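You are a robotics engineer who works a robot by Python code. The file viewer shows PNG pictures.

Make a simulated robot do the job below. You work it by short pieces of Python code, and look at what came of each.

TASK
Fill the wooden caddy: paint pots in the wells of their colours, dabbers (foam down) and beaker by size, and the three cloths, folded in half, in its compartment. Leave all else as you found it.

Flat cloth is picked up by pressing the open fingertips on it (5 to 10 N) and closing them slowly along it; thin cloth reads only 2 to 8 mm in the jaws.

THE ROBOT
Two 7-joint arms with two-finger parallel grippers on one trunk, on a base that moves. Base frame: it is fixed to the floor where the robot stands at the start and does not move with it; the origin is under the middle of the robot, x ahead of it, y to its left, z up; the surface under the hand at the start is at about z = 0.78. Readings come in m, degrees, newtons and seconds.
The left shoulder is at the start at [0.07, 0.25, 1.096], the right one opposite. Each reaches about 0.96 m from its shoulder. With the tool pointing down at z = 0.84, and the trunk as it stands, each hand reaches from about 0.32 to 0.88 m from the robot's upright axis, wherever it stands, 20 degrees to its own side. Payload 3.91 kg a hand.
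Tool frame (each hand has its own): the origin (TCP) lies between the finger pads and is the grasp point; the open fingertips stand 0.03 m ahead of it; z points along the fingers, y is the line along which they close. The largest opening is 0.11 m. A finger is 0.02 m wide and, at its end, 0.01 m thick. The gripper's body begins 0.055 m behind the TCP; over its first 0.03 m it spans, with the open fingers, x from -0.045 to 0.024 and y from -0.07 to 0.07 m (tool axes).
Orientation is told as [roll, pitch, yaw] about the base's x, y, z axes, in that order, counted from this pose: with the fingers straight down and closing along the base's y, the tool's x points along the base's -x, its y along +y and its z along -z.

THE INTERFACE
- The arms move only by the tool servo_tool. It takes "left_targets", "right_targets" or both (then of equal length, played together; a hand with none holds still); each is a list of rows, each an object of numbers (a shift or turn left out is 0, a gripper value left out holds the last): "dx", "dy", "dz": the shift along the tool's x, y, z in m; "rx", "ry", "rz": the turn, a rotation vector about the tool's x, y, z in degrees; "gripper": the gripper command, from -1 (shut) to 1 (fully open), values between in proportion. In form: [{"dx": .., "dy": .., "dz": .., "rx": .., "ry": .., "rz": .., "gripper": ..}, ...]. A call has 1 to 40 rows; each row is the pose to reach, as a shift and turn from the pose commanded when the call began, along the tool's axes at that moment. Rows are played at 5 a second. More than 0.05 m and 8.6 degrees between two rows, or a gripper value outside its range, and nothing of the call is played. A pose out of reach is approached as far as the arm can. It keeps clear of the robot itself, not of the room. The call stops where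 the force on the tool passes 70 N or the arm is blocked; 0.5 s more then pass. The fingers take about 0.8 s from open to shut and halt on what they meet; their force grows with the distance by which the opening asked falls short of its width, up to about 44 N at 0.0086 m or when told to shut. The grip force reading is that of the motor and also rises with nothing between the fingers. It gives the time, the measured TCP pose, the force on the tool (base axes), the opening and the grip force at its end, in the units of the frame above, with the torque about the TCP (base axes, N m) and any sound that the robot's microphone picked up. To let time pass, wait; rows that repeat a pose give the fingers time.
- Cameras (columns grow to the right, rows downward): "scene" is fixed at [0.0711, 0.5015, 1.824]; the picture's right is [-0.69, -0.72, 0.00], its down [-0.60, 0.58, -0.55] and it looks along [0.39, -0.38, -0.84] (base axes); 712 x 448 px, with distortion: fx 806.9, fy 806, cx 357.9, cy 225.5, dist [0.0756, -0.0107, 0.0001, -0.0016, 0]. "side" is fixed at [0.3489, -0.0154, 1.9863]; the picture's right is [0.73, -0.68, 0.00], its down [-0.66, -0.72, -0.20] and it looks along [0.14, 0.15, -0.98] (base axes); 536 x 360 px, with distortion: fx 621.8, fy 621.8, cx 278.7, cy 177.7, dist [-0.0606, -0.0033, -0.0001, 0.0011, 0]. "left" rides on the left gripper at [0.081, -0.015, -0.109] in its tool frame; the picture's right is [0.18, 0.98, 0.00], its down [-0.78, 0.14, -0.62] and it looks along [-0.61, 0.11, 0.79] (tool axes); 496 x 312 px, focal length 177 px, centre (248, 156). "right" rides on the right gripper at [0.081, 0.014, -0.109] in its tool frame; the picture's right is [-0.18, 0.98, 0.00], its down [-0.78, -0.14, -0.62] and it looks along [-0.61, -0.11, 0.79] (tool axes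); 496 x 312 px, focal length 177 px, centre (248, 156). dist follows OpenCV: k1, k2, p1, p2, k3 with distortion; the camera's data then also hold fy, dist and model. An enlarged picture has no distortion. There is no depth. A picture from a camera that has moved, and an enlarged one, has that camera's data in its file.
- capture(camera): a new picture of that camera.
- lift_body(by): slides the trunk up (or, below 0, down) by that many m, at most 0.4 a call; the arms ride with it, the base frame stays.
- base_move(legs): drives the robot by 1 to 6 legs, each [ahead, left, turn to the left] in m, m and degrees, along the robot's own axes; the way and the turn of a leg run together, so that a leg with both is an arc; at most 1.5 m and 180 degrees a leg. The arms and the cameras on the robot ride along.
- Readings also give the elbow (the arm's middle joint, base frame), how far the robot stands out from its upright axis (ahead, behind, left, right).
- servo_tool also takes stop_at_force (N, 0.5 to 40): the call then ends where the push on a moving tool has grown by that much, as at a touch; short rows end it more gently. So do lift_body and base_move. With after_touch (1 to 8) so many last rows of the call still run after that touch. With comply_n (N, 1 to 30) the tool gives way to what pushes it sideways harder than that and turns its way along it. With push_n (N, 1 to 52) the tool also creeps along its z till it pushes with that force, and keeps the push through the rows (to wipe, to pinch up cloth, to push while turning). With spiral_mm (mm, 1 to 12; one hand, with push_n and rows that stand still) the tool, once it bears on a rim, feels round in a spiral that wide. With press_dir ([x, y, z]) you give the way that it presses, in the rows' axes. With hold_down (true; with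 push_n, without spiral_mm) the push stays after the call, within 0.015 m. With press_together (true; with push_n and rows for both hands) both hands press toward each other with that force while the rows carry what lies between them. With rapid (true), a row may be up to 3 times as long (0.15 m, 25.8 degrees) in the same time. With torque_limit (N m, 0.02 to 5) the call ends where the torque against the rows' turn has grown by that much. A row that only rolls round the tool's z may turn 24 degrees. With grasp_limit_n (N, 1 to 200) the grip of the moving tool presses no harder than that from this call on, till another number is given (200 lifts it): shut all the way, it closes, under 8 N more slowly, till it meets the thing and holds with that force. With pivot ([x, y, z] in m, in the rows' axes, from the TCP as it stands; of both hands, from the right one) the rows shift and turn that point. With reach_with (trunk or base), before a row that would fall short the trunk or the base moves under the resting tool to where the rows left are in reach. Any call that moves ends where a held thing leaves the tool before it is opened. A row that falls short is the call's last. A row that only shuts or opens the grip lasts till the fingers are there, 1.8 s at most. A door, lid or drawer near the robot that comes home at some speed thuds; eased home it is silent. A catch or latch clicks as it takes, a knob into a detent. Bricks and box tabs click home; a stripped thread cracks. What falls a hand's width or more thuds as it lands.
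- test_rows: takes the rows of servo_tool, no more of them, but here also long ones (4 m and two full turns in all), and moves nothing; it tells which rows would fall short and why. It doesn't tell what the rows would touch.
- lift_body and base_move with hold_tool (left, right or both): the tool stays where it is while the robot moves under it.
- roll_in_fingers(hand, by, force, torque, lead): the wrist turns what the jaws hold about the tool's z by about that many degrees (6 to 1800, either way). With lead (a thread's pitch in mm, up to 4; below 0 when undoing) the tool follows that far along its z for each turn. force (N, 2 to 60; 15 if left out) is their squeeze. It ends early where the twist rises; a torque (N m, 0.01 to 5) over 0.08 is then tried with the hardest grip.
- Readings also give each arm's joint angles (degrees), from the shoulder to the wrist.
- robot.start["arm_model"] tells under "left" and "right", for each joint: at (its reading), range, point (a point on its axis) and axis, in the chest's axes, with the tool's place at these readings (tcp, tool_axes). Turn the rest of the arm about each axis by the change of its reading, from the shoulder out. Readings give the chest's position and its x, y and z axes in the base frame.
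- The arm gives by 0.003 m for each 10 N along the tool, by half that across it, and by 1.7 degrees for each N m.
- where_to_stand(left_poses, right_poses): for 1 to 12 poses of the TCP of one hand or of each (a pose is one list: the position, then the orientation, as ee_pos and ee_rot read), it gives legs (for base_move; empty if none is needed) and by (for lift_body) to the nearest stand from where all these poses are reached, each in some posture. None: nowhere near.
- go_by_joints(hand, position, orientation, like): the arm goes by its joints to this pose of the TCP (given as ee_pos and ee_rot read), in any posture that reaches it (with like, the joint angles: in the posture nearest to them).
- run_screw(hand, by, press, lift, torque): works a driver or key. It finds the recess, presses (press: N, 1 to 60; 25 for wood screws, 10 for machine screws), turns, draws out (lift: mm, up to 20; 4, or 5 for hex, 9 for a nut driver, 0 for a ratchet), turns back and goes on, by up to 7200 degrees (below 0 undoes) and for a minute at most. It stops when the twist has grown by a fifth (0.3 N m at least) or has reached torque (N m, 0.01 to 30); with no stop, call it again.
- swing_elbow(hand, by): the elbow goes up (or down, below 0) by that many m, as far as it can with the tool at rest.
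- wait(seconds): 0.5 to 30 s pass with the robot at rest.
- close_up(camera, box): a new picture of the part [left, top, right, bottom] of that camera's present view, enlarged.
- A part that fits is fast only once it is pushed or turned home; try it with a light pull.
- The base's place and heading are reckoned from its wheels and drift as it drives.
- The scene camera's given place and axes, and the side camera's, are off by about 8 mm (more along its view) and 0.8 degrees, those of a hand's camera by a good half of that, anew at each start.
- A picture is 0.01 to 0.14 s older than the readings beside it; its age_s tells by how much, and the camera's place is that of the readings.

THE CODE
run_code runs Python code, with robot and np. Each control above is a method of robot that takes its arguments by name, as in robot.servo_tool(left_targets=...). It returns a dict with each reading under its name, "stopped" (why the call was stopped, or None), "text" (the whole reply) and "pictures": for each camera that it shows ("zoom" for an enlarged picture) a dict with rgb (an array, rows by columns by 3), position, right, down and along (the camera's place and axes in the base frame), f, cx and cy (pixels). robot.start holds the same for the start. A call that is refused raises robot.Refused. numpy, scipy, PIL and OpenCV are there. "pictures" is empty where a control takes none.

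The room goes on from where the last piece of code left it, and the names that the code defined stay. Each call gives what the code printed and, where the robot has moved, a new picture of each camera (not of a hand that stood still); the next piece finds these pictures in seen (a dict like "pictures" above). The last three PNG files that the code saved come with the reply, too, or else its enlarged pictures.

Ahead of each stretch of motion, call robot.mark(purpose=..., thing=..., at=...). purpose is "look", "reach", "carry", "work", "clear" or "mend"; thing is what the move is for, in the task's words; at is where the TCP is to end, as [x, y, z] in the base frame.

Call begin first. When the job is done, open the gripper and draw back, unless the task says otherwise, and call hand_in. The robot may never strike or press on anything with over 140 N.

Request:
begin()

```text
The code runs in /workdir/runs/start0.
time: 0.0
left_ee_pos: [0.5086, 0.4382, 0.9284]
left_ee_rot: [0.1, 0.2, 0.6]
left_wrist_force: [0.0, 0.0, 0.0]
left_ft_torque: [0.0, 0.0, 0.0]
left_finger_gap: 0.1099
left_grasp_force: 0.1
left_joint angles: [73.1, 74.2, -66.4, 110.1, 88.1, -98.5, 35.5]
left_elbow: [0.1931, 0.6299, 1.067]
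right_ee_pos: [0.4836, -0.1209, 1.0302]
right_ee_rot: [-0.1, 0.4, 0.4]
right_wrist_force: [0.0, 0.0, 0.0]
right_ft_torque: [0.0, 0.0, 0.0]
right_finger_gap: 0.1099
right_grasp_force: 0.1
right_joint angles: [101.9, 37.4, -83.9, 114.9, -75.5, 98.0, -101.4]
right_elbow: [0.3922, -0.4769, 1.166]
trunk travel left (down, up): [-0.531, 0.409]
robot x, y, heading: [0.0042, -0.0039, 0.0]
stands out: [0.56, 0.29, 0.71, 0.55]
chest position: [0.0038, 0.001, 1.0959]
chest axes: [[1.0, 0.0, -0.0034], [0.0, 1.0, -0.001], [0.0034, 0.001, 1.0]]
at 0 s; pictures: scene, right, left, side
```

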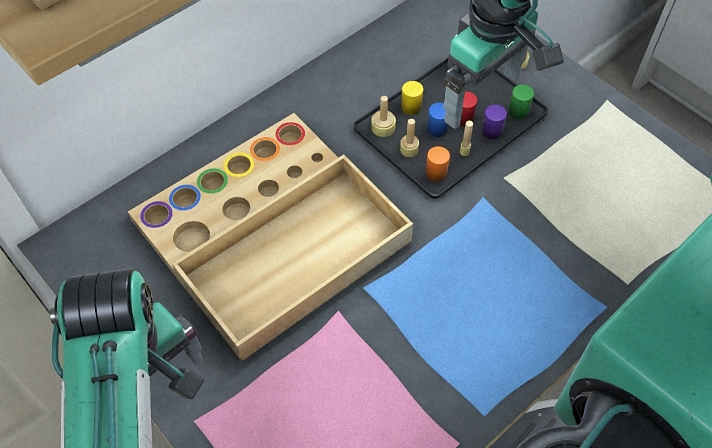

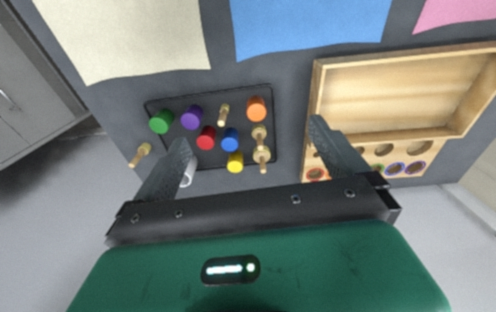

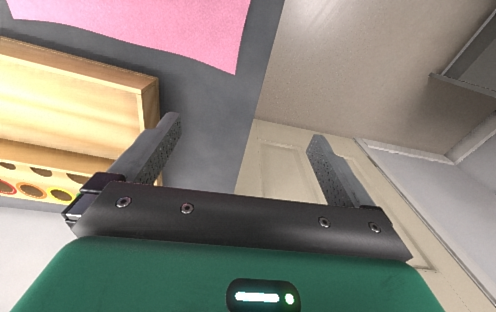

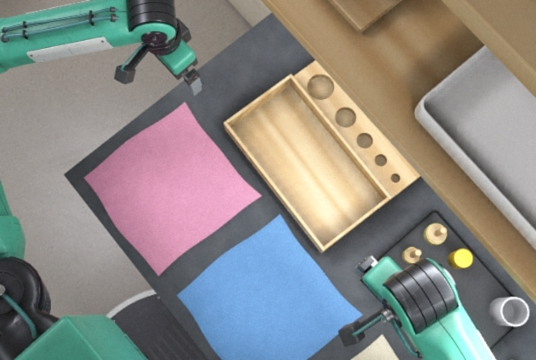

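```python
import numpy as np, json
from PIL import Image
print(robot.start.keys())
for k,v in robot.start['pictures'].items():
    print(k,{kk:(vv if kk!='rgb' else vv.shape) for kk,vv in v.items()})
print(robot.start['arm_model'])
r=robot.close_up(camera='scene',box=[340,20,570,210])
print(r['text']); print({kk:(vv if kk!='rgb' else vv.shape) for kk,vv in r['pictures']['zoom'].items()})
r2=robot.close_up(camera='scene',box=[110,90,430,370])
r3=robot.close_up(camera='side',box=[360,190,536,360])
```

```text
dict_keys(['stopped', 'text', 'time', 'left_ee_pos', 'left_ee_rot', 'left_wrist_force', 'left_ft_torque', 'left_finger_gap', 'left_grasp_force', 'left_joint angles', 'left_elbow', 'right_ee_pos', 'right_ee_rot', 'right_wrist_force', 'right_ft_torque', 'right_finger_gap', 'right_grasp_force', 'right_joint angles', 'right_elbow', 'trunk travel left (down, up)', 'robot x, y, heading', 'stands out', 'chest position', 'chest axes', 'pictures', 'arm_model'])
scene {'position': array([0.0711, 0.5015, 1.824 ]), 'right': array([-0.6938, -0.7202,  0.    ]), 'down': array([-0.6026,  0.5806, -0.5475]), 'along': array([ 0.3943, -0.3798, -0.8368]), 'f': 806.9, 'cx': 357.9, 'cy': 225.5, 'fy': 806.0, 'dist': array([ 0.0756, -0.0107,  0.0001, -0.0016,  0.    ]), 'model': 'radial', 'age_s': 0.04, 'rgb': (448, 712, 3)}
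right {'position': array([ 0.4043, -0.1073,  1.1391]), 'right': array([ 0.1698,  0.9855, -0.0035]), 'down': array([ 0.7817, -0.1326,  0.6093]), 'along': array([ 0.6   , -0.1062, -0.793 ]), 'f': 176.7, 'cx': 248.0, 'cy': 156.0, 'age_s': 0.039, 'rgb': (312, 496, 3)}
left {'position': array([0.4291, 0.4233, 1.0376]), 'right': array([-0.1895,  0.9819,  0.0014]), 'down': array([0.7765, 0.1489, 0.6123]), 'along': array([ 0.6009,  0.1171, -0.7907]), 'f': 176.7, 'cx': 248.0, 'cy': 156.0, 'age_s': 0.049, 'rgb': (312, 496, 3)}
side {'position': array([ 0.3489, -0.0154,  1.9863]), 'right': array([ 0.7342, -0.6789,  0.    ]), 'down': array([-0.6649, -0.719 , -0.2022]), 'along': array([ 0.1373,  0.1484, -0.9793]), 'f': 621.8, 'cx': 278.7, 'cy': 177.7, 'fy': 621.8, 'dist': array([-0.0606, -0.0033, -0.0001,  0.0011,  0.    ]), 'model': 'radial', 'age_s': 0.04, 'rgb': (360, 536, 3)}
{'left': {'at': [73.14, 74.19, -66.38, 110.13, 88.12, -98.5, 35.45], 'range': [[-66.0, 170.0], [-23.0, 147.0], [-147.0, 147.0], [2.0, 144.0], [-164.0, 164.0], [-115.0, 115.0], [-172.0, 172.0]], 'point': [[0.0662, 0.1733, 0.0007], [0.0662, 0.2489, 0.0008], [0.0975, 0.3644, -0.0085], [0.1898, 0.6288, -0.0274], [0.2973, 0.5782, -0.0103], [0.5014, 0.4359, 0.0273], [0.5016, 0.4361, -0.0277]], 'axis': [[0.0, -1.0, -0.001], [0.2867, -0.0009, 0.958], [-0.2609, -0.9623, 0.0772], [0.1066, -0.1082, -0.9884], [-0.811, 0.5656, -0.1494], [-0.5714, -0.8207, -0.005], [-0.0041, -0.0033, 1.0]], 'slides': [False, False, False, False, False, False, False], 'tcp': [0.5021, 0.4365, -0.1627], 'tool_axes': [[-0.9999, -0.0105, -0.0041], [-0.0106, 0.9999, 0.0032], [0.0041, 0.0033, -1.0]]}, 'right': {'at': [101.89, 37.41, -83.88, 114.94, -75.5, 98.02, -101.38], 'range': [[-66.0, 170.0], [-23.0, 147.0], [-147.0, 147.0], [2.0, 144.0], [-164.0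, 164.0], [-115.0, 115.0], [-172.0, 172.0]], 'point': [[0.0662, -0.1755, 0.0004], [0.0662, -0.2511, 0.0003], [0.1594, -0.324, 0.0202], [0.3883, -0.4784, 0.0712], [0.4294, -0.3676, 0.0928], [0.4766, -0.123, 0.128], [0.4766, -0.123, 0.073]], 'axis': [[0.0, -1.0, -0.001], [0.2094, 0.001, -0.9778], [0.7767, -0.6077, 0.1658], [-0.2715, -0.0856, 0.9586], [0.1878, 0.9722, 0.14], [-0.9818, 0.1897, 0.0], [0.0001, 0.0004, -1.0]], 'slides': [False, False, False, False, False, False, False], 'tcp': [0.4767, -0.1229, -0.062], 'tool_axes': [[-1.0, -0.0078, -0.0001], [-0.0078, 1.0, 0.0004], [0.0001, 0.0004, -1.0]]}}
2.37 times; it has an f, cx and cy of its own
{'position': array([0.0711, 0.5015, 1.824 ]), 'right': array([-0.6938, -0.7202,  0.    ]), 'down': array([-0.6026,  0.5806, -0.5475]), 'along': array([ 0.3943, -0.3798, -0.8368]), 'f': 1914.1, 'cx': 126.5, 'cy': 485.5, 'age_s': 0.04, 'rgb': (449, 712, 3)}
at 0 s; pictures: 002_zoom.png, 003_zoom.png, 004_zoom.png
```

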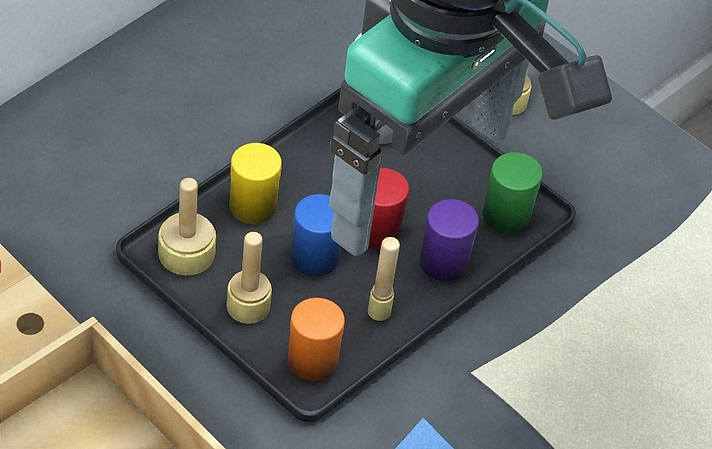

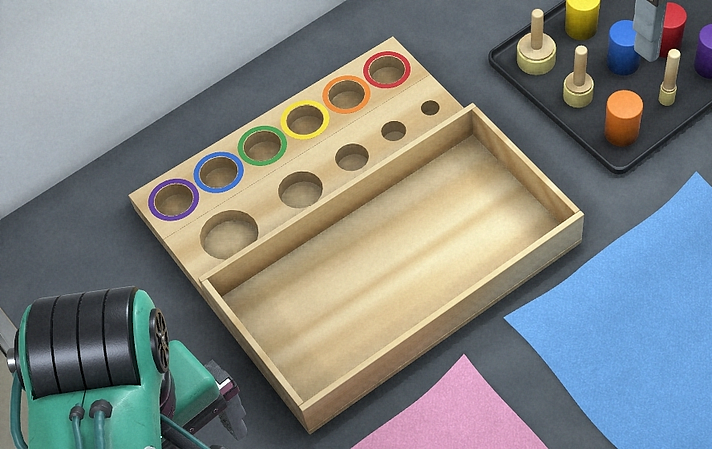

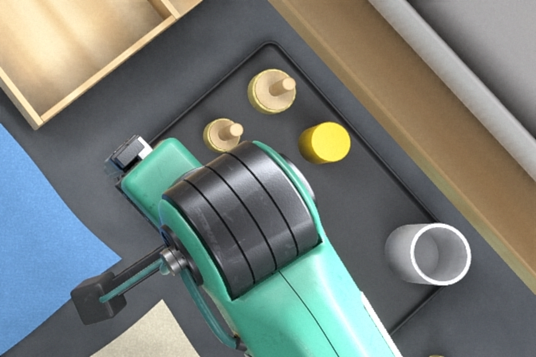

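```python
import cv2, os
print(os.getcwd(), os.listdir('.'))
a=robot.close_up(camera='right',box=[110,70,300,200])
b=robot.close_up(camera='right',box=[280,30,496,200])
c=robot.close_up(camera='side',box=[200,40,440,270])
```

```text
/workdir/runs/start0 ['now.json', '.link', '.new', '.mark', '.shown', 'printed.txt', 'pics']
at 0 s; pictures: 005_zoom.png, 006_zoom.png, 007_zoom.png
```

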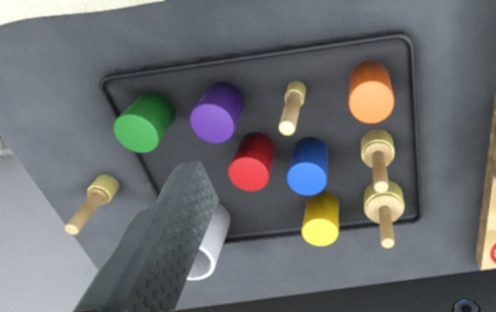

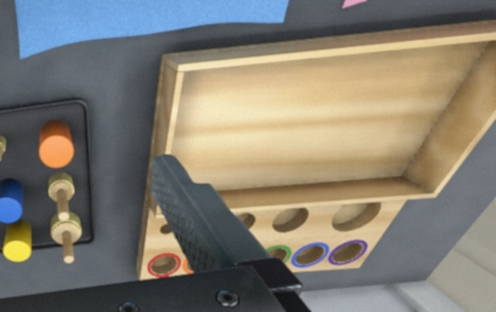

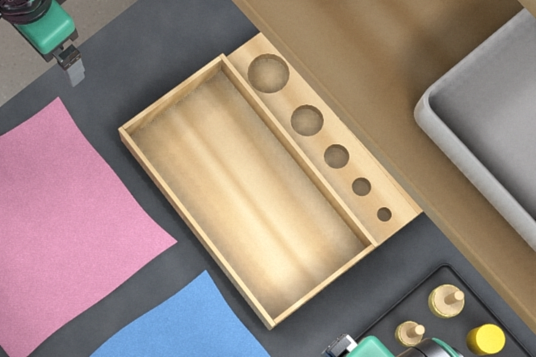

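```python
from scipy.spatial.transform import Rotation as Rot
def ray(cam,u,v):
    f=cam['f']; fy=cam.get('fy',f)
    if 'dist' in cam:
        K=np.array([[f,0,cam['cx']],[0,fy,cam['cy']],[0,0,1.]])
        p=cv2.undistortPoints(np.array([[[u,v]]],float),K,np.array(cam['dist'],float))[0,0]
        x,y=p
    else:
        x=(u-cam['cx'])/f; y=(v-cam['cy'])/fy
    d=x*np.array(cam['right'])+y*np.array(cam['down'])+np.array(cam['along'])
    return np.array(cam['position'],float), d/np.linalg.norm(d)
def onz(cam,u,v,z):
    o,d=ray(cam,u,v); return o+d*(z-o[2])/d[2]
def proj(cam,P):
    q=np.array(P,float)-cam['position']
    x,y,z=q@cam['right'],q@cam['down'],q@cam['along']
    x/=z;y/=z
    if 'dist' in cam:
        k1,k2,p1,p2,k3=cam['dist']; r2=x*x+y*y; s=1+k1*r2+k2*r2*r2+k3*r2**3
        x,y=x*s+2*p1*x*y+p2*(r2+2*x*x), y*s+p1*(r2+2*y*y)+2*p2*x*y
    return np.array([cam['f']*x+cam['cx'],cam.get('fy',cam['f'])*y+cam['cy']])
def tri(*obs):
    A=np.zeros((3,3));b=np.zeros(3);R=[]
    for cam,u,v in obs:
        o,d=ray(cam,u,v); M=np.eye(3)-np.outer(d,d); A+=M;b+=M@o;R.append((o,M))
    P=np.linalg.solve(A,b)
    return P,[round(float(np.linalg.norm(M@(P-o))),4) for o,M in R]
Z={}
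def zoom(name,camera,box):
    r=robot.close_up(camera=camera,box=box); Z[name]=r['pictures']['zoom']; return Z[name]
def show(name,cam,scale=1.5,grid=50):
    im=cam['rgb'] if isinstance(cam,dict) else cam
    im=cv2.resize(im,None,fx=scale,fy=scale,interpolation=cv2.INTER_CUBIC)
    Image.fromarray(im).save(name+'.png')
Z['tray0']=r['pictures']['zoom'];Z['caddy0']=r2['pictures']['zoom'];Z['traySide0']=r3['pictures']['zoom']
Z['trayR0']=a['pictures']['zoom'];Z['caddyR0']=b['pictures']['zoom'];Z['caddySide0']=c['pictures']['zoom']
S0=robot.start['pictures']
z1=zoom('wellsA','scene',[120,150,280,260]); z2=zoom('wellsB','scene',[215,100,375,210]); z3=zoom('holesSide','side',[285,55,435,205])
```

```text
at 0 s; pictures: 008_zoom.png, 009_zoom.png, 010_zoom.png
```

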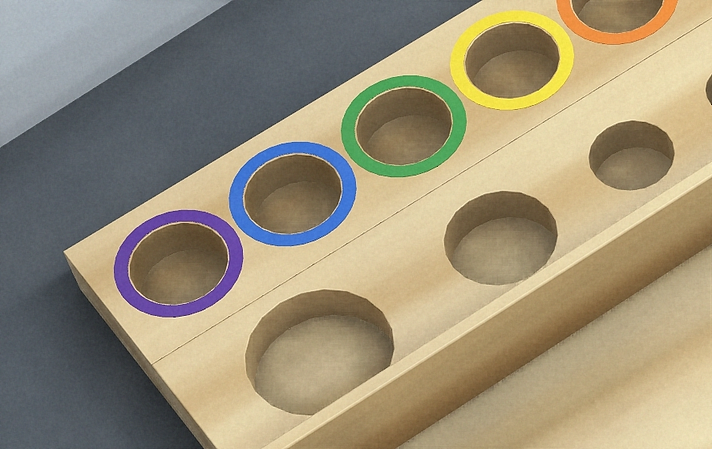

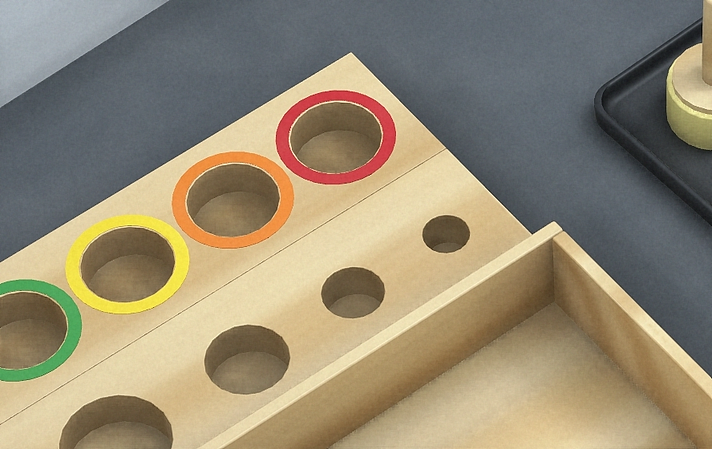

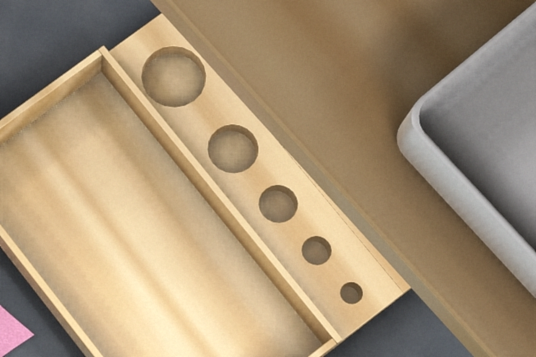

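```python
np.set_printoptions(precision=4,suppress=True,linewidth=150)
H=[(('wellsA',320,352),(173,76)),(('wellsA',501,238),(233,148)),(('wellsA',632,155),(278,203)),(('wellsB',247,359),(278,203)),(('wellsB',353,292),(316,250)),(('wellsB',446,234),(351,293))]
for (n,u,v),(a_,b_) in H: print(tri((Z[n],u,v),(Z['holesSide'],a_,b_)))
print('caddy corners')
for s,t in [((199,281),(223,54)),((473,104),(377,246)),((583,212),(272,328)),((303,406),(119,129))]:
    print(tri((Z['caddy0'],*s),(Z['caddySide0'],*t)))
print('cloth')
for s,t in [((338,311),(261,196)),((194,420),(185,102)),((364,288),(279,214)),((484,198),(362,316)),((485,415),(177,294)),((504,177),(382,334))]:
    print(tri((S0['scene'],*s),(S0['side'],*t)))
print('yellow',tri((Z['tray0'],256,161),(Z['traySide0'],329,142)),tri((Z['tray0'],256,161),(Z['trayR0'],321,229)))
for n,s,t in [('green',(516,170),(138,131)),('purple',(453,217),(213,122)),('orange',(317,317),(372,99)),('blue',(319,213),(307,177)),('red',(385,186),(249,173)),('dabL',(188,183),(388,244)),('dabM',(253,238),(381,187)),('dabS',(390,243),(287,129))]:
    print(n,tri((Z['tray0'],*s),(Z['trayR0'],*t)))
show('s_scene',S0['scene'],2);show('s_side',S0['side'],2.5);show('s_left',S0['left'],2.5)
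```

```text
(array([0.6941, 0.2379, 0.8303]), [0.0007, 0.0007])
(array([0.6877, 0.1598, 0.8301]), [0.0005, 0.0005])
(array([0.6818, 0.1015, 0.8316]), [0.0004, 0.0004])
(array([0.6819, 0.1016, 0.8315]), [0.0003, 0.0003])
(array([0.677 , 0.0529, 0.8325]), [0.0, 0.0])
(array([0.673 , 0.009 , 0.8323]), [0.0003, 0.0003])
caddy corners
(array([0.6648, 0.2908, 0.8461]), [0.0012, 0.0012])
(array([ 0.6341, -0.0127,  0.8546]), [0.001, 0.001])
(array([0.4747, 0.002 , 0.8579]), [0.0016, 0.0016])
(array([0.5027, 0.3033, 0.8588]), [0.0003, 0.0003])
cloth
(array([0.4651, 0.1601, 0.8083]), [0.0005, 0.0005])
(array([0.4806, 0.4016, 0.8095]), [0.001, 0.001])
(array([0.4656, 0.1101, 0.8119]), [0.0005, 0.0005])
(array([ 0.4503, -0.1337,  0.8097]), [0.001, 0.001])
(array([0.2233, 0.1282, 0.8137]), [0.0009, 0.0009])
(array([ 0.4534, -0.1818,  0.8159]), [0.0003, 0.0003])
yellow (array([ 0.65  , -0.1789,  0.864 ]), [0.0012, 0.0012]) (array([ 0.6491, -0.1796,  0.8543]), [0.0073, 0.0073])
green (array([ 0.488 , -0.2353,  0.9398]), [0.0005, 0.0005])
purple (array([ 0.5131, -0.2175,  0.8882]), [0.0017, 0.0017])
orange (array([ 0.5309, -0.1143,  0.8566]), [0.0039, 0.0039])
blue (array([ 0.5871, -0.1757,  0.8593]), [0.005, 0.005])
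red (array([ 0.5653, -0.2135,  0.8753]), [0.0041, 0.0041])
dabL (array([ 0.657 , -0.121 ,  0.8736]), [0.0055, 0.0055])
dabM (array([ 0.5941, -0.1181,  0.8758]), [0.0042, 0.0042])
dabS (array([ 0.5263, -0.1717,  0.8882]), [0.002, 0.002])
at 0 s; pictures: s_scene.png, s_side.png, s_left.png
```

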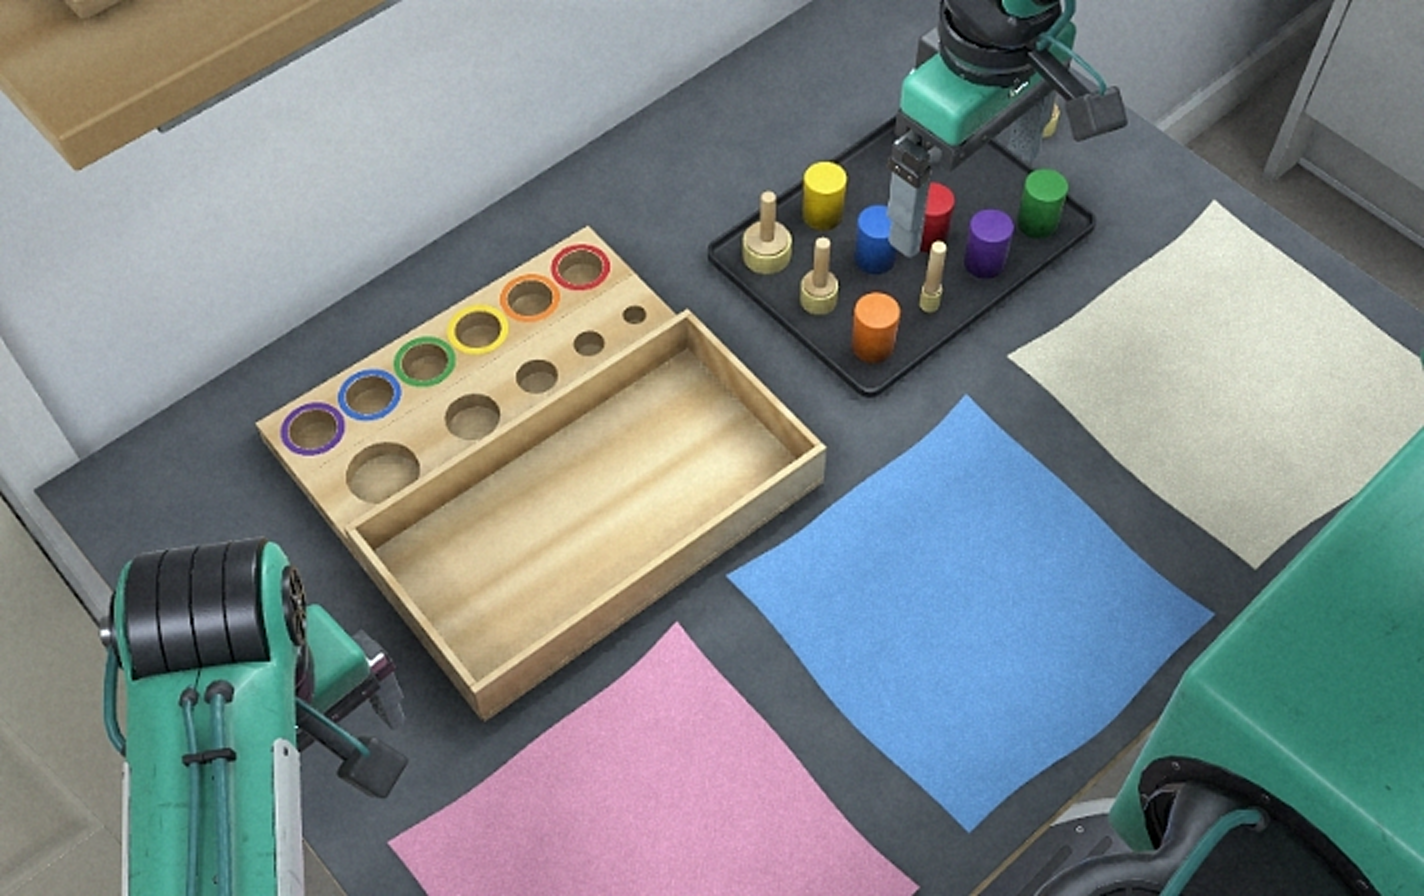

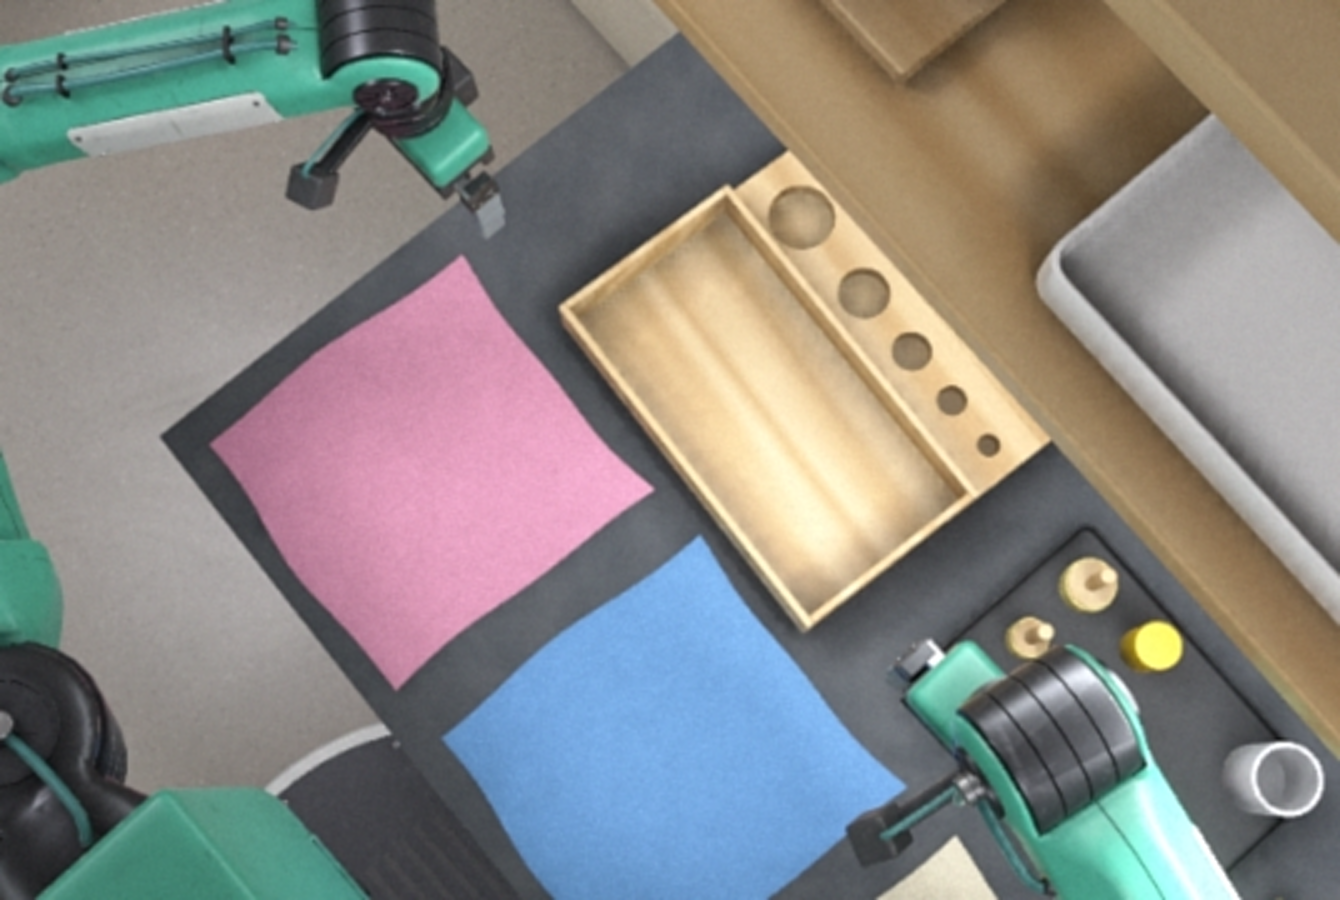

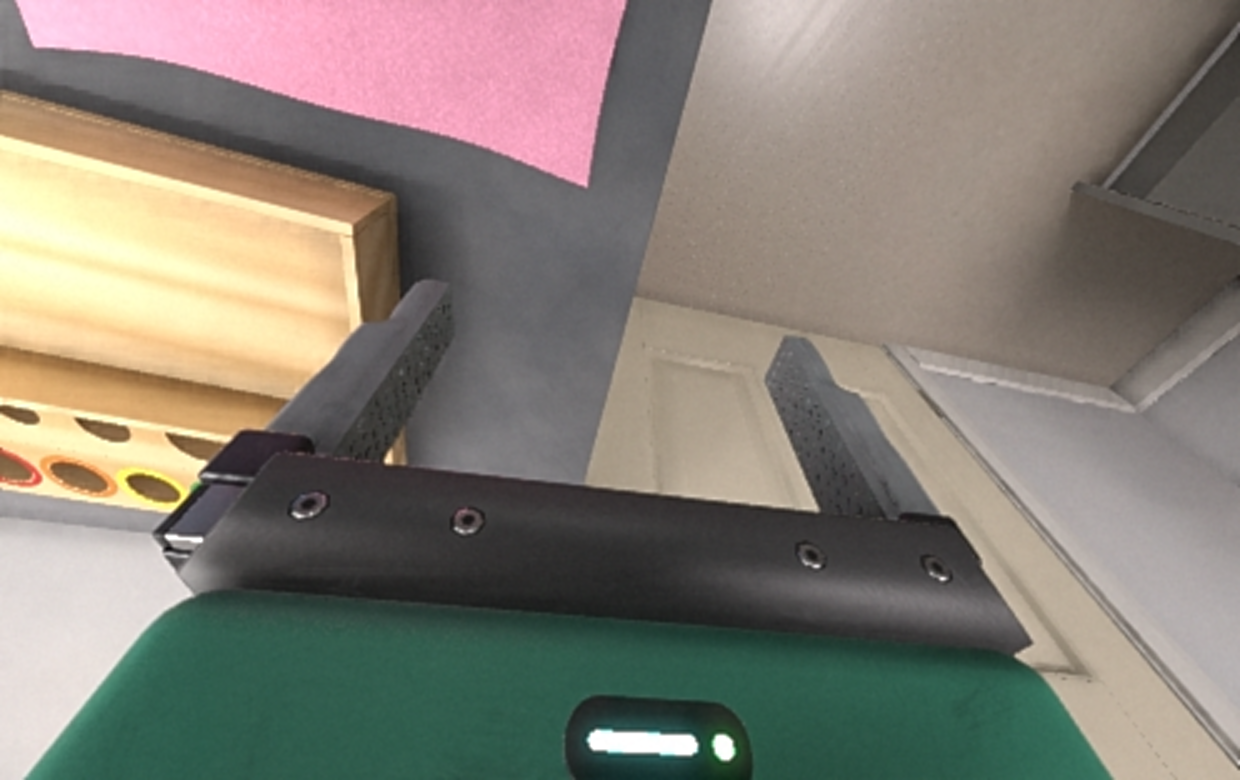

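```python
# shelf front edge: plane from side cam, ray from scene
o1,d1=ray(S0['side'],262,0);_,d2=ray(S0['side'],536,303)
n=np.cross(d1,d2)
for uv in [(38,84),(30,68),(100,50),(190,1)]:
    o,d=ray(S0['scene'],*uv); t=((o1-o)@n)/(d@n); print(uv,o+t*d)
zoom('gR_scene','scene',[420,30,570,140]);zoom('gL_scene','scene',[130,290,250,410]);zoom('gL_side','side',[110,30,220,104])
```

```text
(38, 84) [0.5703 0.3723 1.3425]
(30, 68) [0.5625 0.3745 1.3676]
(100, 50) [0.5673 0.3162 1.3438]
(190, 1) [0.5629 0.2277 1.3446]
at 0 s; pictures: 011_zoom.png, 012_zoom.png, 013_zoom.png
```

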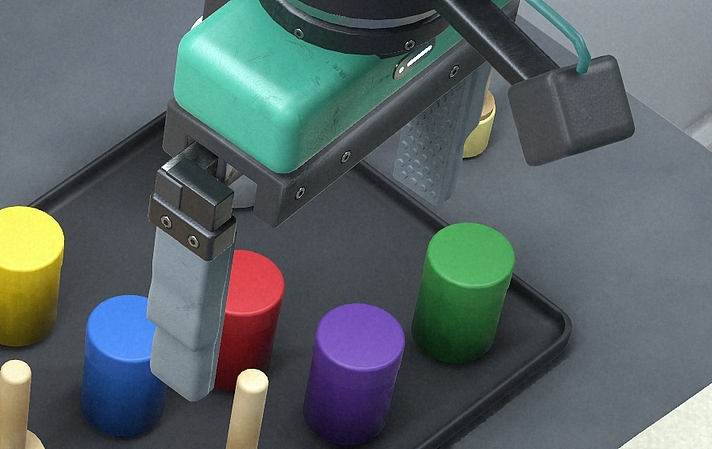

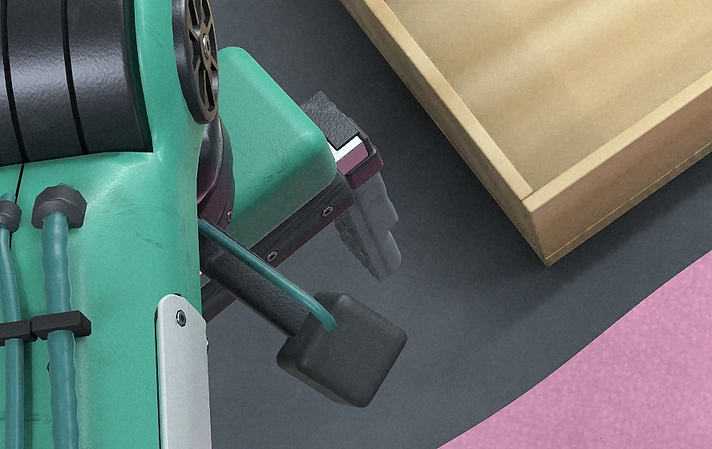

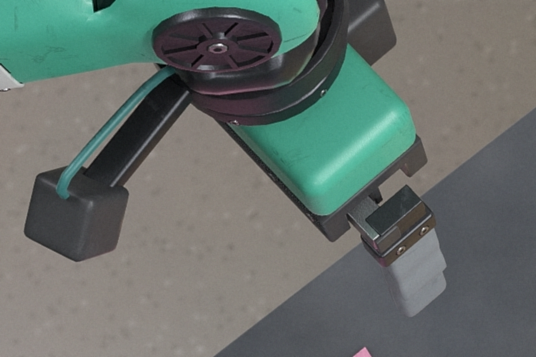

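```python
zoom('R1','right',[135,80,235,190]);zoom('R2','right',[200,85,300,180]);zoom('R3','right',[295,125,440,195])
```

```text
at 0 s; pictures: 014_zoom.png, 015_zoom.png, 016_zoom.png
```

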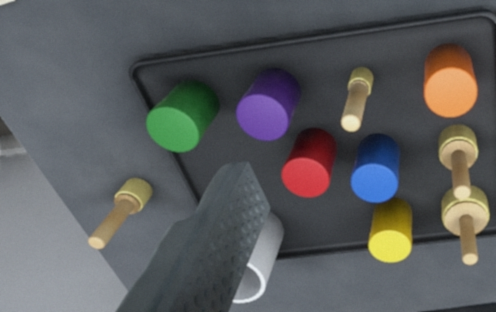

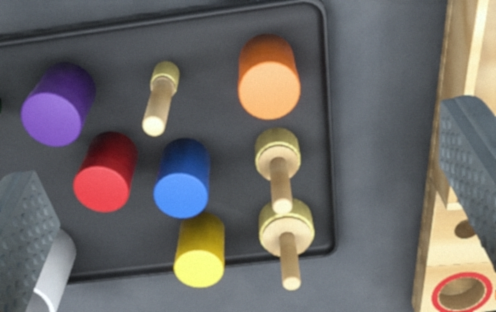

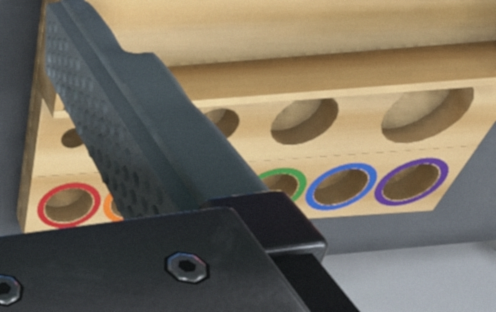

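```python
zoom('R4','right',[190,10,430,110]);zoom('L1','left',[100,40,260,150]);zoom('L2','left',[0,130,120,210])
```

```text
at 0 s; pictures: 017_zoom.png, 018_zoom.png, 019_zoom.png
```

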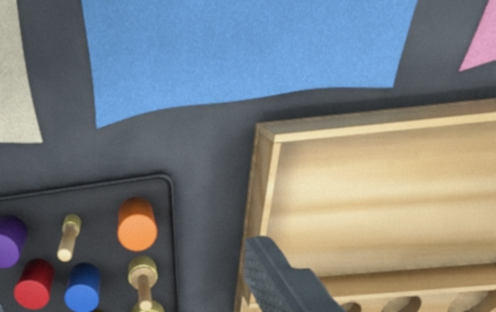

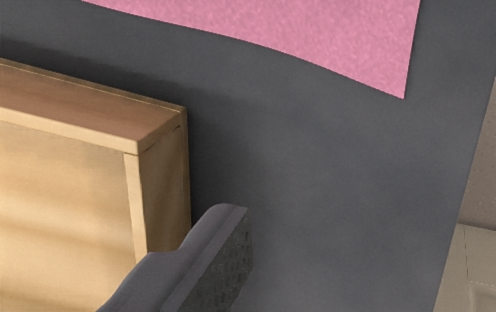

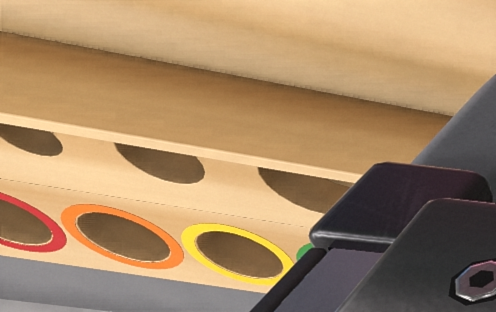

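```python
zoom('R5','right',[100,110,250,235]);zoom('R6','right',[260,100,410,225]);zoom('L3','left',[90,100,400,250])
```

```text
at 0 s; pictures: 020_zoom.png, 021_zoom.png, 022_zoom.png
```

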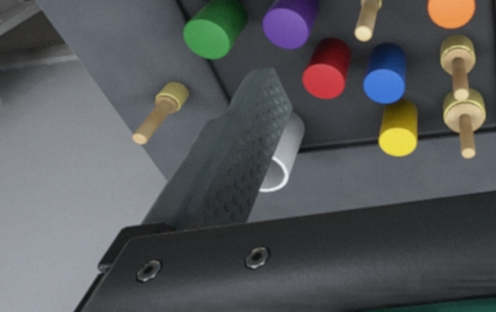

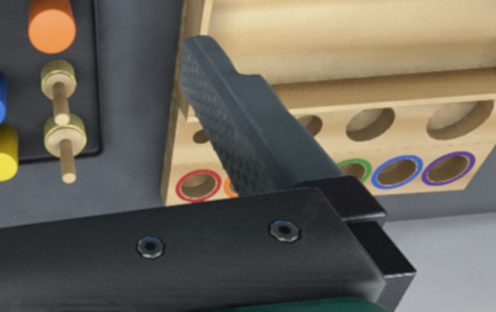

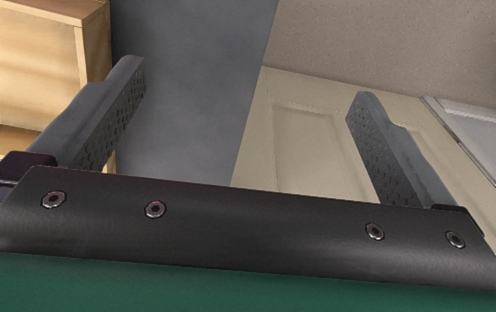

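```python
from scipy.optimize import least_squares
R0=np.diag([-1.,1,-1])
def Rm(rpy): return Rot.from_euler('xyz',rpy,degrees=True).as_matrix()@R0
def rpy_of(R): return Rot.from_matrix(R@R0.T).as_euler('xyz',degrees=True)
def pose(res,h): return np.array(res[h+'_ee_pos'],float),Rm(res[h+'_ee_rot'])
CORR={k:np.zeros(6) for k in ['scene','side','left','right']}
def camR(cam):
    M=np.array([cam['right'],cam['down'],cam['along']],float).T
    U,_,Vt=np.linalg.svd(M); return U@Vt
def fix(cam,key,c=None):
    c=CORR[key] if c is None else c
    M=camR(cam); M2=M@Rot.from_rotvec(c[3:]).as_matrix()
    d=dict(cam); d['position']=np.array(cam['position'])+M@c[:3]; d['right'],d['down'],d['along']=M2.T
    return d
OBS=[] # (key,cam,u,v,name,sigma)
def ob(key,cam,pts,s=1.5):
    for n,(u,v) in pts.items(): OBS.append((key,cam,u,v,n,s))
ob('scene',Z['wellsA'],{'H1':(320,352),'H2':(501,238),'H3':(632,155),'Wpurple':(178.5,263.5),'Wblue':(292.5,193.5),'Wgreen':(403.5,126),'Wyellow':(512,60.5),'bRL':(64,252)})
ob('scene',Z['wellsB'],{'H3':(247,359),'H4':(353,292),'H5':(446,234),'Wyellow':(127,264),'Worange':(233,200),'Wred':(336,137),'bRR':(351,53),'cRR':(555,222)})
ob('side',Z['holesSide'],{'H1':(173,76),'H2':(233,148),'H3':(278,203),'H4':(316,250),'H5':(351,293),'cRL':(103,46),'cRR':(339,342)})
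ob('scene',Z['caddy0'],{'cRL':(199,281),'cFR':(583,212),'cFL':(303,406)})
ob('scene',Z['gL_scene'],{'cFL':(529,212),'cFLb':(548,266)})
ob('side',Z['caddySide0'],{'cFL':(119,129),'cFR':(271,327),'pinkFR':(177,243),'pinkFL':(58,96),'blueFL':(206,269)})
ob('scene',Z['caddy0'],{'pinkFR':(464,353),'blueFL':(504,317),'blueFR':(696,171)})
ob('scene',Z['tray0'],{'blueFR':(423,417),'whiteFL':(471,373),'Pyellow':(256,161),'Pgreen':(516,170),'Ppurple':(453,217),'Porange':(317,317),'D4':(188,183),'D3':(253,238),'D1':(390,243)})
ob('scene',Z['gR_scene'],{'Pgreen':(471,250),'Ppurple':(360,333),'D1':(252,380),'D3':(15,371)})
ob('scene',S0['scene'],{'pinkFL':(193.8,421),'blueNL':(485,415.5),'whiteFR':(607,100)},1)
ob('side',S0['side'],{'blueNL':(177,295)},1)
ob('side',Z['traySide0'],{'Pyellow':(329,142),'D4':(288,84),'D3':(236,130),'whiteFL':(162,299),'blueFR':(122,260)})
ob('right',Z['R1'],{'Pgreen':(173,129),'Ppurple':(263,116),'Pred':(306,178),'Pblue':(375,183),'Pyellow':(390,245),'Porange':(450,92),'D1':(350,123),'D3':(461,192),'D4':(470,259),'D2':(96,243)})
ob('right',Z['R3'],{'Wred':(69,205),'Wblue':(341,186),'Wpurple':(411,181),'H2':(304,121),'bRL':(435,210)})
ob('right',Z['R4'],{'blueFR':(97,128),'blueFL':(394,87),'pinkFR':(459,71),'whiteFL':(42,142),'cFR':(272,135)})
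ob('right',S0['right'],{'whiteFR':(85,85.5)},1)
ob('left',Z['L1'],{'pinkFL':(404,99),'cFL':(137,143),'cFLb':(186,107)})
ob('left',Z['L2'],{'Worange':(123,236),'Wyellow':(240,254)})
ob('left',S0['left'],{'pinkFR':(13.5,18.5)},1)
# tool-fixed features: (hand,pose,feature)
TOBS=[]
def tob(key,cam,hand,ps,pts,s=1.5):
    for n,(u,v) in pts.items(): TOBS.append((key,cam,u,v,hand,ps,n,s))
pR=pose(robot.start,'right');pL=pose(robot.start,'left')
tob('right',Z['R5'],'right',pR,{'s-2':(149,270),'s-1':(257,257)});tob('right',Z['R6'],'right',pR,{'s1':(150,246),'s2':(284,231)})
tob('left',Z['L3'],'left',pL,{'s-2':(54,200),'s-1':(155,209),'s1':(375,231),'s2':(455,240)},1)
tob('scene',Z['gR_scene'],'right',pR,{'s2':(300,193),'s1':(345,157),'s-1':(454,71)})
tob('scene',Z['gL_scene'],'left',pL,{'s-2':(327,212),'s-1':(272,256)})
tob('scene',Z['gR_scene'],'right',pR,{'to+':(174,388),'ti-':(416,192)},4)
tob('side',Z['gL_side'],'left',pL,{'to-':(430,303)},4)
tob('right',Z['R5'],'right',pR,{'tc-':(263,68)},4);tob('right',Z['R6'],'right',pR,{'tc+':(196,36)},4)
tob('left',Z['L3'],'left',pL,{'tc-':(134,56),'tc+':(364,91)},3)
def toolfeat(n,g):
    if n[0]=='s':
        k=int(n[1:]); return np.array([g[0],np.sign(k)*g[1+abs(k)],g[1]])
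    s=1 if n[-1]=='+' else -1
    return {'to':np.array([0,s*0.064,0.03]),'ti':np.array([0,s*0.055,0.03]),'tc':np.array([0.008,s*0.059,0.029])}[n[:2]]
GROUPS={'table':['pinkFR','pinkFL','blueFL','blueFR','blueNL','whiteFL','whiteFR','cFLb'],'deck':['H1','H2','H3','H4','H5','Wpurple','Wblue','Wgreen','Wyellow','Worange','Wred','bRL','bRR'],'rim':['cRL','cRR','cFL','cFR'],'pot':['Pgreen','Ppurple','Pred','Pblue','Pyellow','Porange'],'dab':['D1','D2','D3','D4']}
GS={'table':0.001,'deck':0.0003,'rim':0.0003,'pot':0.0003,'dab':0.003}
Zg0={'table':0.783,'deck':0.81,'rim':0.835,'pot':0.84,'dab':0.865}
ZPRI={'table':(0.782,0.004)}
def BA(verbose=True):
    names=sorted({o[4] for o in OBS}); keys=['scene','side','left','right']; gn=list(GROUPS)
    P0=[]
    for n in names:
        g=[k for k in gn if n in GROUPS[k]]
        oo=[o for o in OBS if o[4]==n]
        P0.append(onz(oo[0][1],oo[0][2],oo[0][3],Zg0[g[0]]) if g else tri(*[(o[1],o[2],o[3]) for o in oo])[0])
    x0=np.concatenate([np.zeros(24),[0.025,-0.065,0.03,0.055],np.zeros(6),[Zg0[k] for k in gn],np.ravel(P0)])
    ng=len(gn)
    def res(x,detail=False):
        C={k:x[6*i:6*i+6] for i,k in enumerate(keys)}; g=x[24:28]; off={'left':x[28:31],'right':x[31:34]}; zg=x[34:34+ng]; P=dict(zip(names,x[34+ng:].reshape(-1,3)))
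        r=[];cache={};lab=[]
        def F(key,cam):
            if id(cam) not in cache:
                c=fix(cam,key,C[key])
                if key in off: c['position']=c['position']+off[key]
                cache[id(cam)]=c
            return cache[id(cam)]
        for key,cam,u,v,n,s in OBS:
            e=(proj(F(key,cam),P[n])-[u,v]); r+=list(e/s); lab.append((key,n,e))
        for key,cam,u,v,h,ps,n,s in TOBS:
            e=(proj(F(key,cam),ps[0]+off[h]+ps[1]@toolfeat(n,g))-[u,v]); r+=list(e/s); lab.append((key,h+n,e))
        for k in keys:
            st,sr=(np.array([0.005,0.005,0.008]),np.radians(0.55)) if k in('scene','side') else (np.array([0.003,0.003,0.004]),np.radians(0.35))
            r+=list(C[k][:3]/st)+list(C[k][3:]/sr)
        r+=list(off['left']/0.002)+list(off['right']/0.002)+[(g[0]-0.0245)/0.001]
        for i,k in enumerate(gn):
            r+=[(P[n][2]-zg[i])/GS[k] for n in GROUPS[k] if n in P]
            if k in ZPRI: r.append((zg[i]-ZPRI[k][0])/ZPRI[k][1])
        if detail: return C,g,off,dict(zip(gn,zg)),P,lab
        return np.array(r)
    s=least_squares(res,x0,x_scale=0.01,loss='soft_l1')
    C,g,off,zg,P,lab=res(s.x,True)
    if verbose:
        print('cost',s.cost)
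        for k in C: print(k,C[k][:3]*1000,np.degrees(C[k][3:]))
        print(g,off,zg)
        for k,n,e in lab:
            if np.abs(e).max()>2.5: print('res',k,n,e)
    return C,g,off,zg,P
C,g,off,zg,P=BA()
for n in P: print(n,P[n])
```

```text
cost 29.656232278459303
scene [-0.4753 -4.9226 -6.1371] [-0.8298 -0.4323  0.0719]
side [ 0.859  -2.3206  1.4337] [ 0.1165 -0.0025 -0.4278]
left [ 0.2755 -2.3171  7.704 ] [-0.3088 -0.3707  0.423 ]
right [ 2.2123 -1.4728 -3.0897] [-0.2825 -0.1403  0.5962]
[ 0.0228 -0.065   0.0251  0.0455] {'left': array([-0.0059, -0.0021, -0.0004]), 'right': array([0.0017, 0.0021, 0.0002])} {'table': np.float64(0.780489018523873), 'deck': np.float64(0.8046224592198907), 'rim': np.float64(0.828094646025537), 'pot': np.float64(0.8328209386235218), 'dab': np.float64(0.8560409911379375)}
res scene cFL [-1.0125  4.3714]
res scene rightti- [-1.6553  3.5203]
res side leftto- [-3.8295 -2.3366]
res right righttc+ [-3.4204  1.7751]
res left lefttc- [4.0253 2.2482]
D1 [ 0.5395 -0.1761  0.8555]
D2 [ 0.6018 -0.3908  0.856 ]
D3 [ 0.6049 -0.1145  0.8556]
D4 [ 0.6674 -0.1166  0.8571]
H1 [0.7057 0.248  0.8046]
H2 [0.699  0.1681 0.8046]
H3 [0.6936 0.1084 0.8046]
H4 [0.6893 0.0586 0.8046]
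H5 [0.6851 0.0139 0.8046]
Pblue [ 0.6017 -0.1773  0.8328]
Pgreen [ 0.5338 -0.3034  0.8328]
Porange [ 0.5414 -0.1116  0.8328]
Ppurple [ 0.5362 -0.2393  0.8328]
Pred [ 0.5883 -0.2261  0.8328]
Pyellow [ 0.6636 -0.1799  0.8328]
Wblue [0.7691 0.2123 0.8046]
Wgreen [0.7647 0.1625 0.8046]
Worange [0.7556 0.0629 0.8046]
Wpurple [0.7734 0.2622 0.8046]
Wred [0.7513 0.013  0.8046]
Wyellow [0.7602 0.1128 0.8046]
bRL [0.8074 0.2902 0.8047]
bRR [ 0.7797 -0.02    0.8046]
blueFL [0.4753 0.1159 0.7808]
blueFR [ 0.4607 -0.1336  0.7803]
blueNL [0.2235 0.1317 0.7805]
cFL [0.5106 0.3157 0.8281]
cFLb [0.5093 0.3161 0.7805]
cFR [0.4831 0.0043 0.8281]
cRL [0.6729 0.302  0.8281]
cRR [ 0.6458 -0.0086  0.8281]
pinkFL [0.4874 0.4161 0.7806]
pinkFR [0.4733 0.166  0.7804]
whiteFL [ 0.4628 -0.1842  0.7803]
whiteFR [ 0.4475 -0.4337  0.7805]
at 0 s; pictures: none, as the robot has not moved
```

```python
CORR.update(C); OFF=off
from scipy.ndimage import map_coordinates, gaussian_filter
def projN(cam,Pn):
    return np.array([proj(cam,p) for p in Pn])
def fitcircle(cam,c0,r0,z,span=0.003,angs=None,it=3,draw=None):
    im=gaussian_filter(cam['rgb'].astype(float),(0.8,0.8,0)); c=np.array(c0[:2],float); r=r0
    angs=np.radians(np.arange(0,360,5) if angs is None else np.array(angs))
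    for k in range(it):
        pts=[]
        ts=np.linspace(-span,span,41)
        for a in angs:
            d=np.array([np.cos(a),np.sin(a)]); Q=np.c_[c+(r+ts)[:,None]*d,np.full(41,z)]
            uv=projN(cam,Q)
            if uv.min()<1 or uv[:,0].max()>im.shape[1]-2 or uv[:,1].max()>im.shape[0]-2: continue
            v=np.stack([map_coordinates(im[...,j],[uv[:,1],uv[:,0]],order=1) for j in range(3)],1)
            gr=np.linalg.norm(np.gradient(v,axis=0),axis=1); pts.append(Q[np.argmax(gr),:2])
        pts=np.array(pts)
        s=least_squares(lambda x:(np.linalg.norm(pts-x[:2],axis=1)-x[2])/0.0002,[*c,r],loss='cauchy',x_scale=0.001)
        c,r=s.x[:2],s.x[2]; span=max(span*0.6,0.001)
    return c,r,float(np.median(np.abs(s.fun))*0.2)
FA=fix(Z['wellsA'],'scene');FB=fix(Z['wellsB'],'scene');FS=fix(Z['holesSide'],'side')
for n,cam,r0 in [('H1',FS,0.0295),('H2',FS,0.023),('H3',FS,0.018),('H4',FS,0.014),('H5',FS,0.010),('H1',FA,0.0295),('H2',FA,0.023),('H3',FB,0.018),('H4',FB,0.014),('H5',FB,0.010)]:
    c,r,e=fitcircle(cam,P[n],r0,zg['deck']); print(n,c,round(2*r,4),round(e,2))
for n,cam in [('Wpurple',FA),('Wblue',FA),('Wgreen',FA),('Wyellow',FB),('Worange',FB),('Wred',FB)]:
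    c,r,e=fitcircle(cam,P[n],0.018,zg['deck'],0.002); c2,r2_,e2=fitcircle(cam,P[n],0.024,zg['deck'],0.002);print(n,c,round(2*r,4),round(e,2),c2,round(2*r2_,4))
FT=fix(Z['tray0'],'scene')
for n in GROUPS['pot']:
    c,r,e=fitcircle(FT,P[n],0.0165,zg['pot'],0.002); print(n,c,round(2*r,4),round(e,2))
zoom('dabs','scene',[365,85,485,185]);zoom('beak','side',[470,280,536,360]);zoom('dabsS','side',[395,210,485,275])
```

```text
H1 [0.7059 0.2483] 0.054 0.12
H2 [0.699  0.1685] 0.0423 0.14
H3 [0.6939 0.1087] 0.032 0.12
H4 [0.6896 0.0589] 0.0242 0.15
H5 [0.6858 0.014 ] 0.0183 0.12
H1 [0.7061 0.2479] 0.0543 0.11
H2 [0.699  0.1682] 0.0423 0.09
H3 [0.6937 0.1085] 0.0324 0.06
H4 [0.6892 0.0587] 0.0244 0.05
H5 [0.6852 0.0139] 0.0185 0.06
Wpurple [0.7735 0.2622] 0.0365 0.17 [0.7739 0.262 ] 0.048
Wblue [0.7693 0.2122] 0.0362 0.1 [0.7695 0.2122] 0.048
Wgreen [0.7647 0.1624] 0.0361 0.08 [0.765  0.1624] 0.0481
Wyellow [0.7602 0.1127] 0.0363 0.1 [0.7607 0.1125] 0.0478
Worange [0.7558 0.0629] 0.0361 0.09 [0.756  0.0628] 0.0481
Wred [0.7518 0.0134] 0.0369 0.13 [0.7516 0.013 ] 0.048
Pgreen [ 0.533  -0.3023] 0.0343 0.13
Ppurple [ 0.5356 -0.2387] 0.0341 0.15
Pred [ 0.587  -0.2258] 0.0339 0.33
Pblue [ 0.6012 -0.1772] 0.0341 0.28
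Pyellow [ 0.6639 -0.1797] 0.0344 0.18
Porange [ 0.5411 -0.1109] 0.0344 0.18
at 0 s; pictures: 023_zoom.png, 024_zoom.png, 025_zoom.png
```

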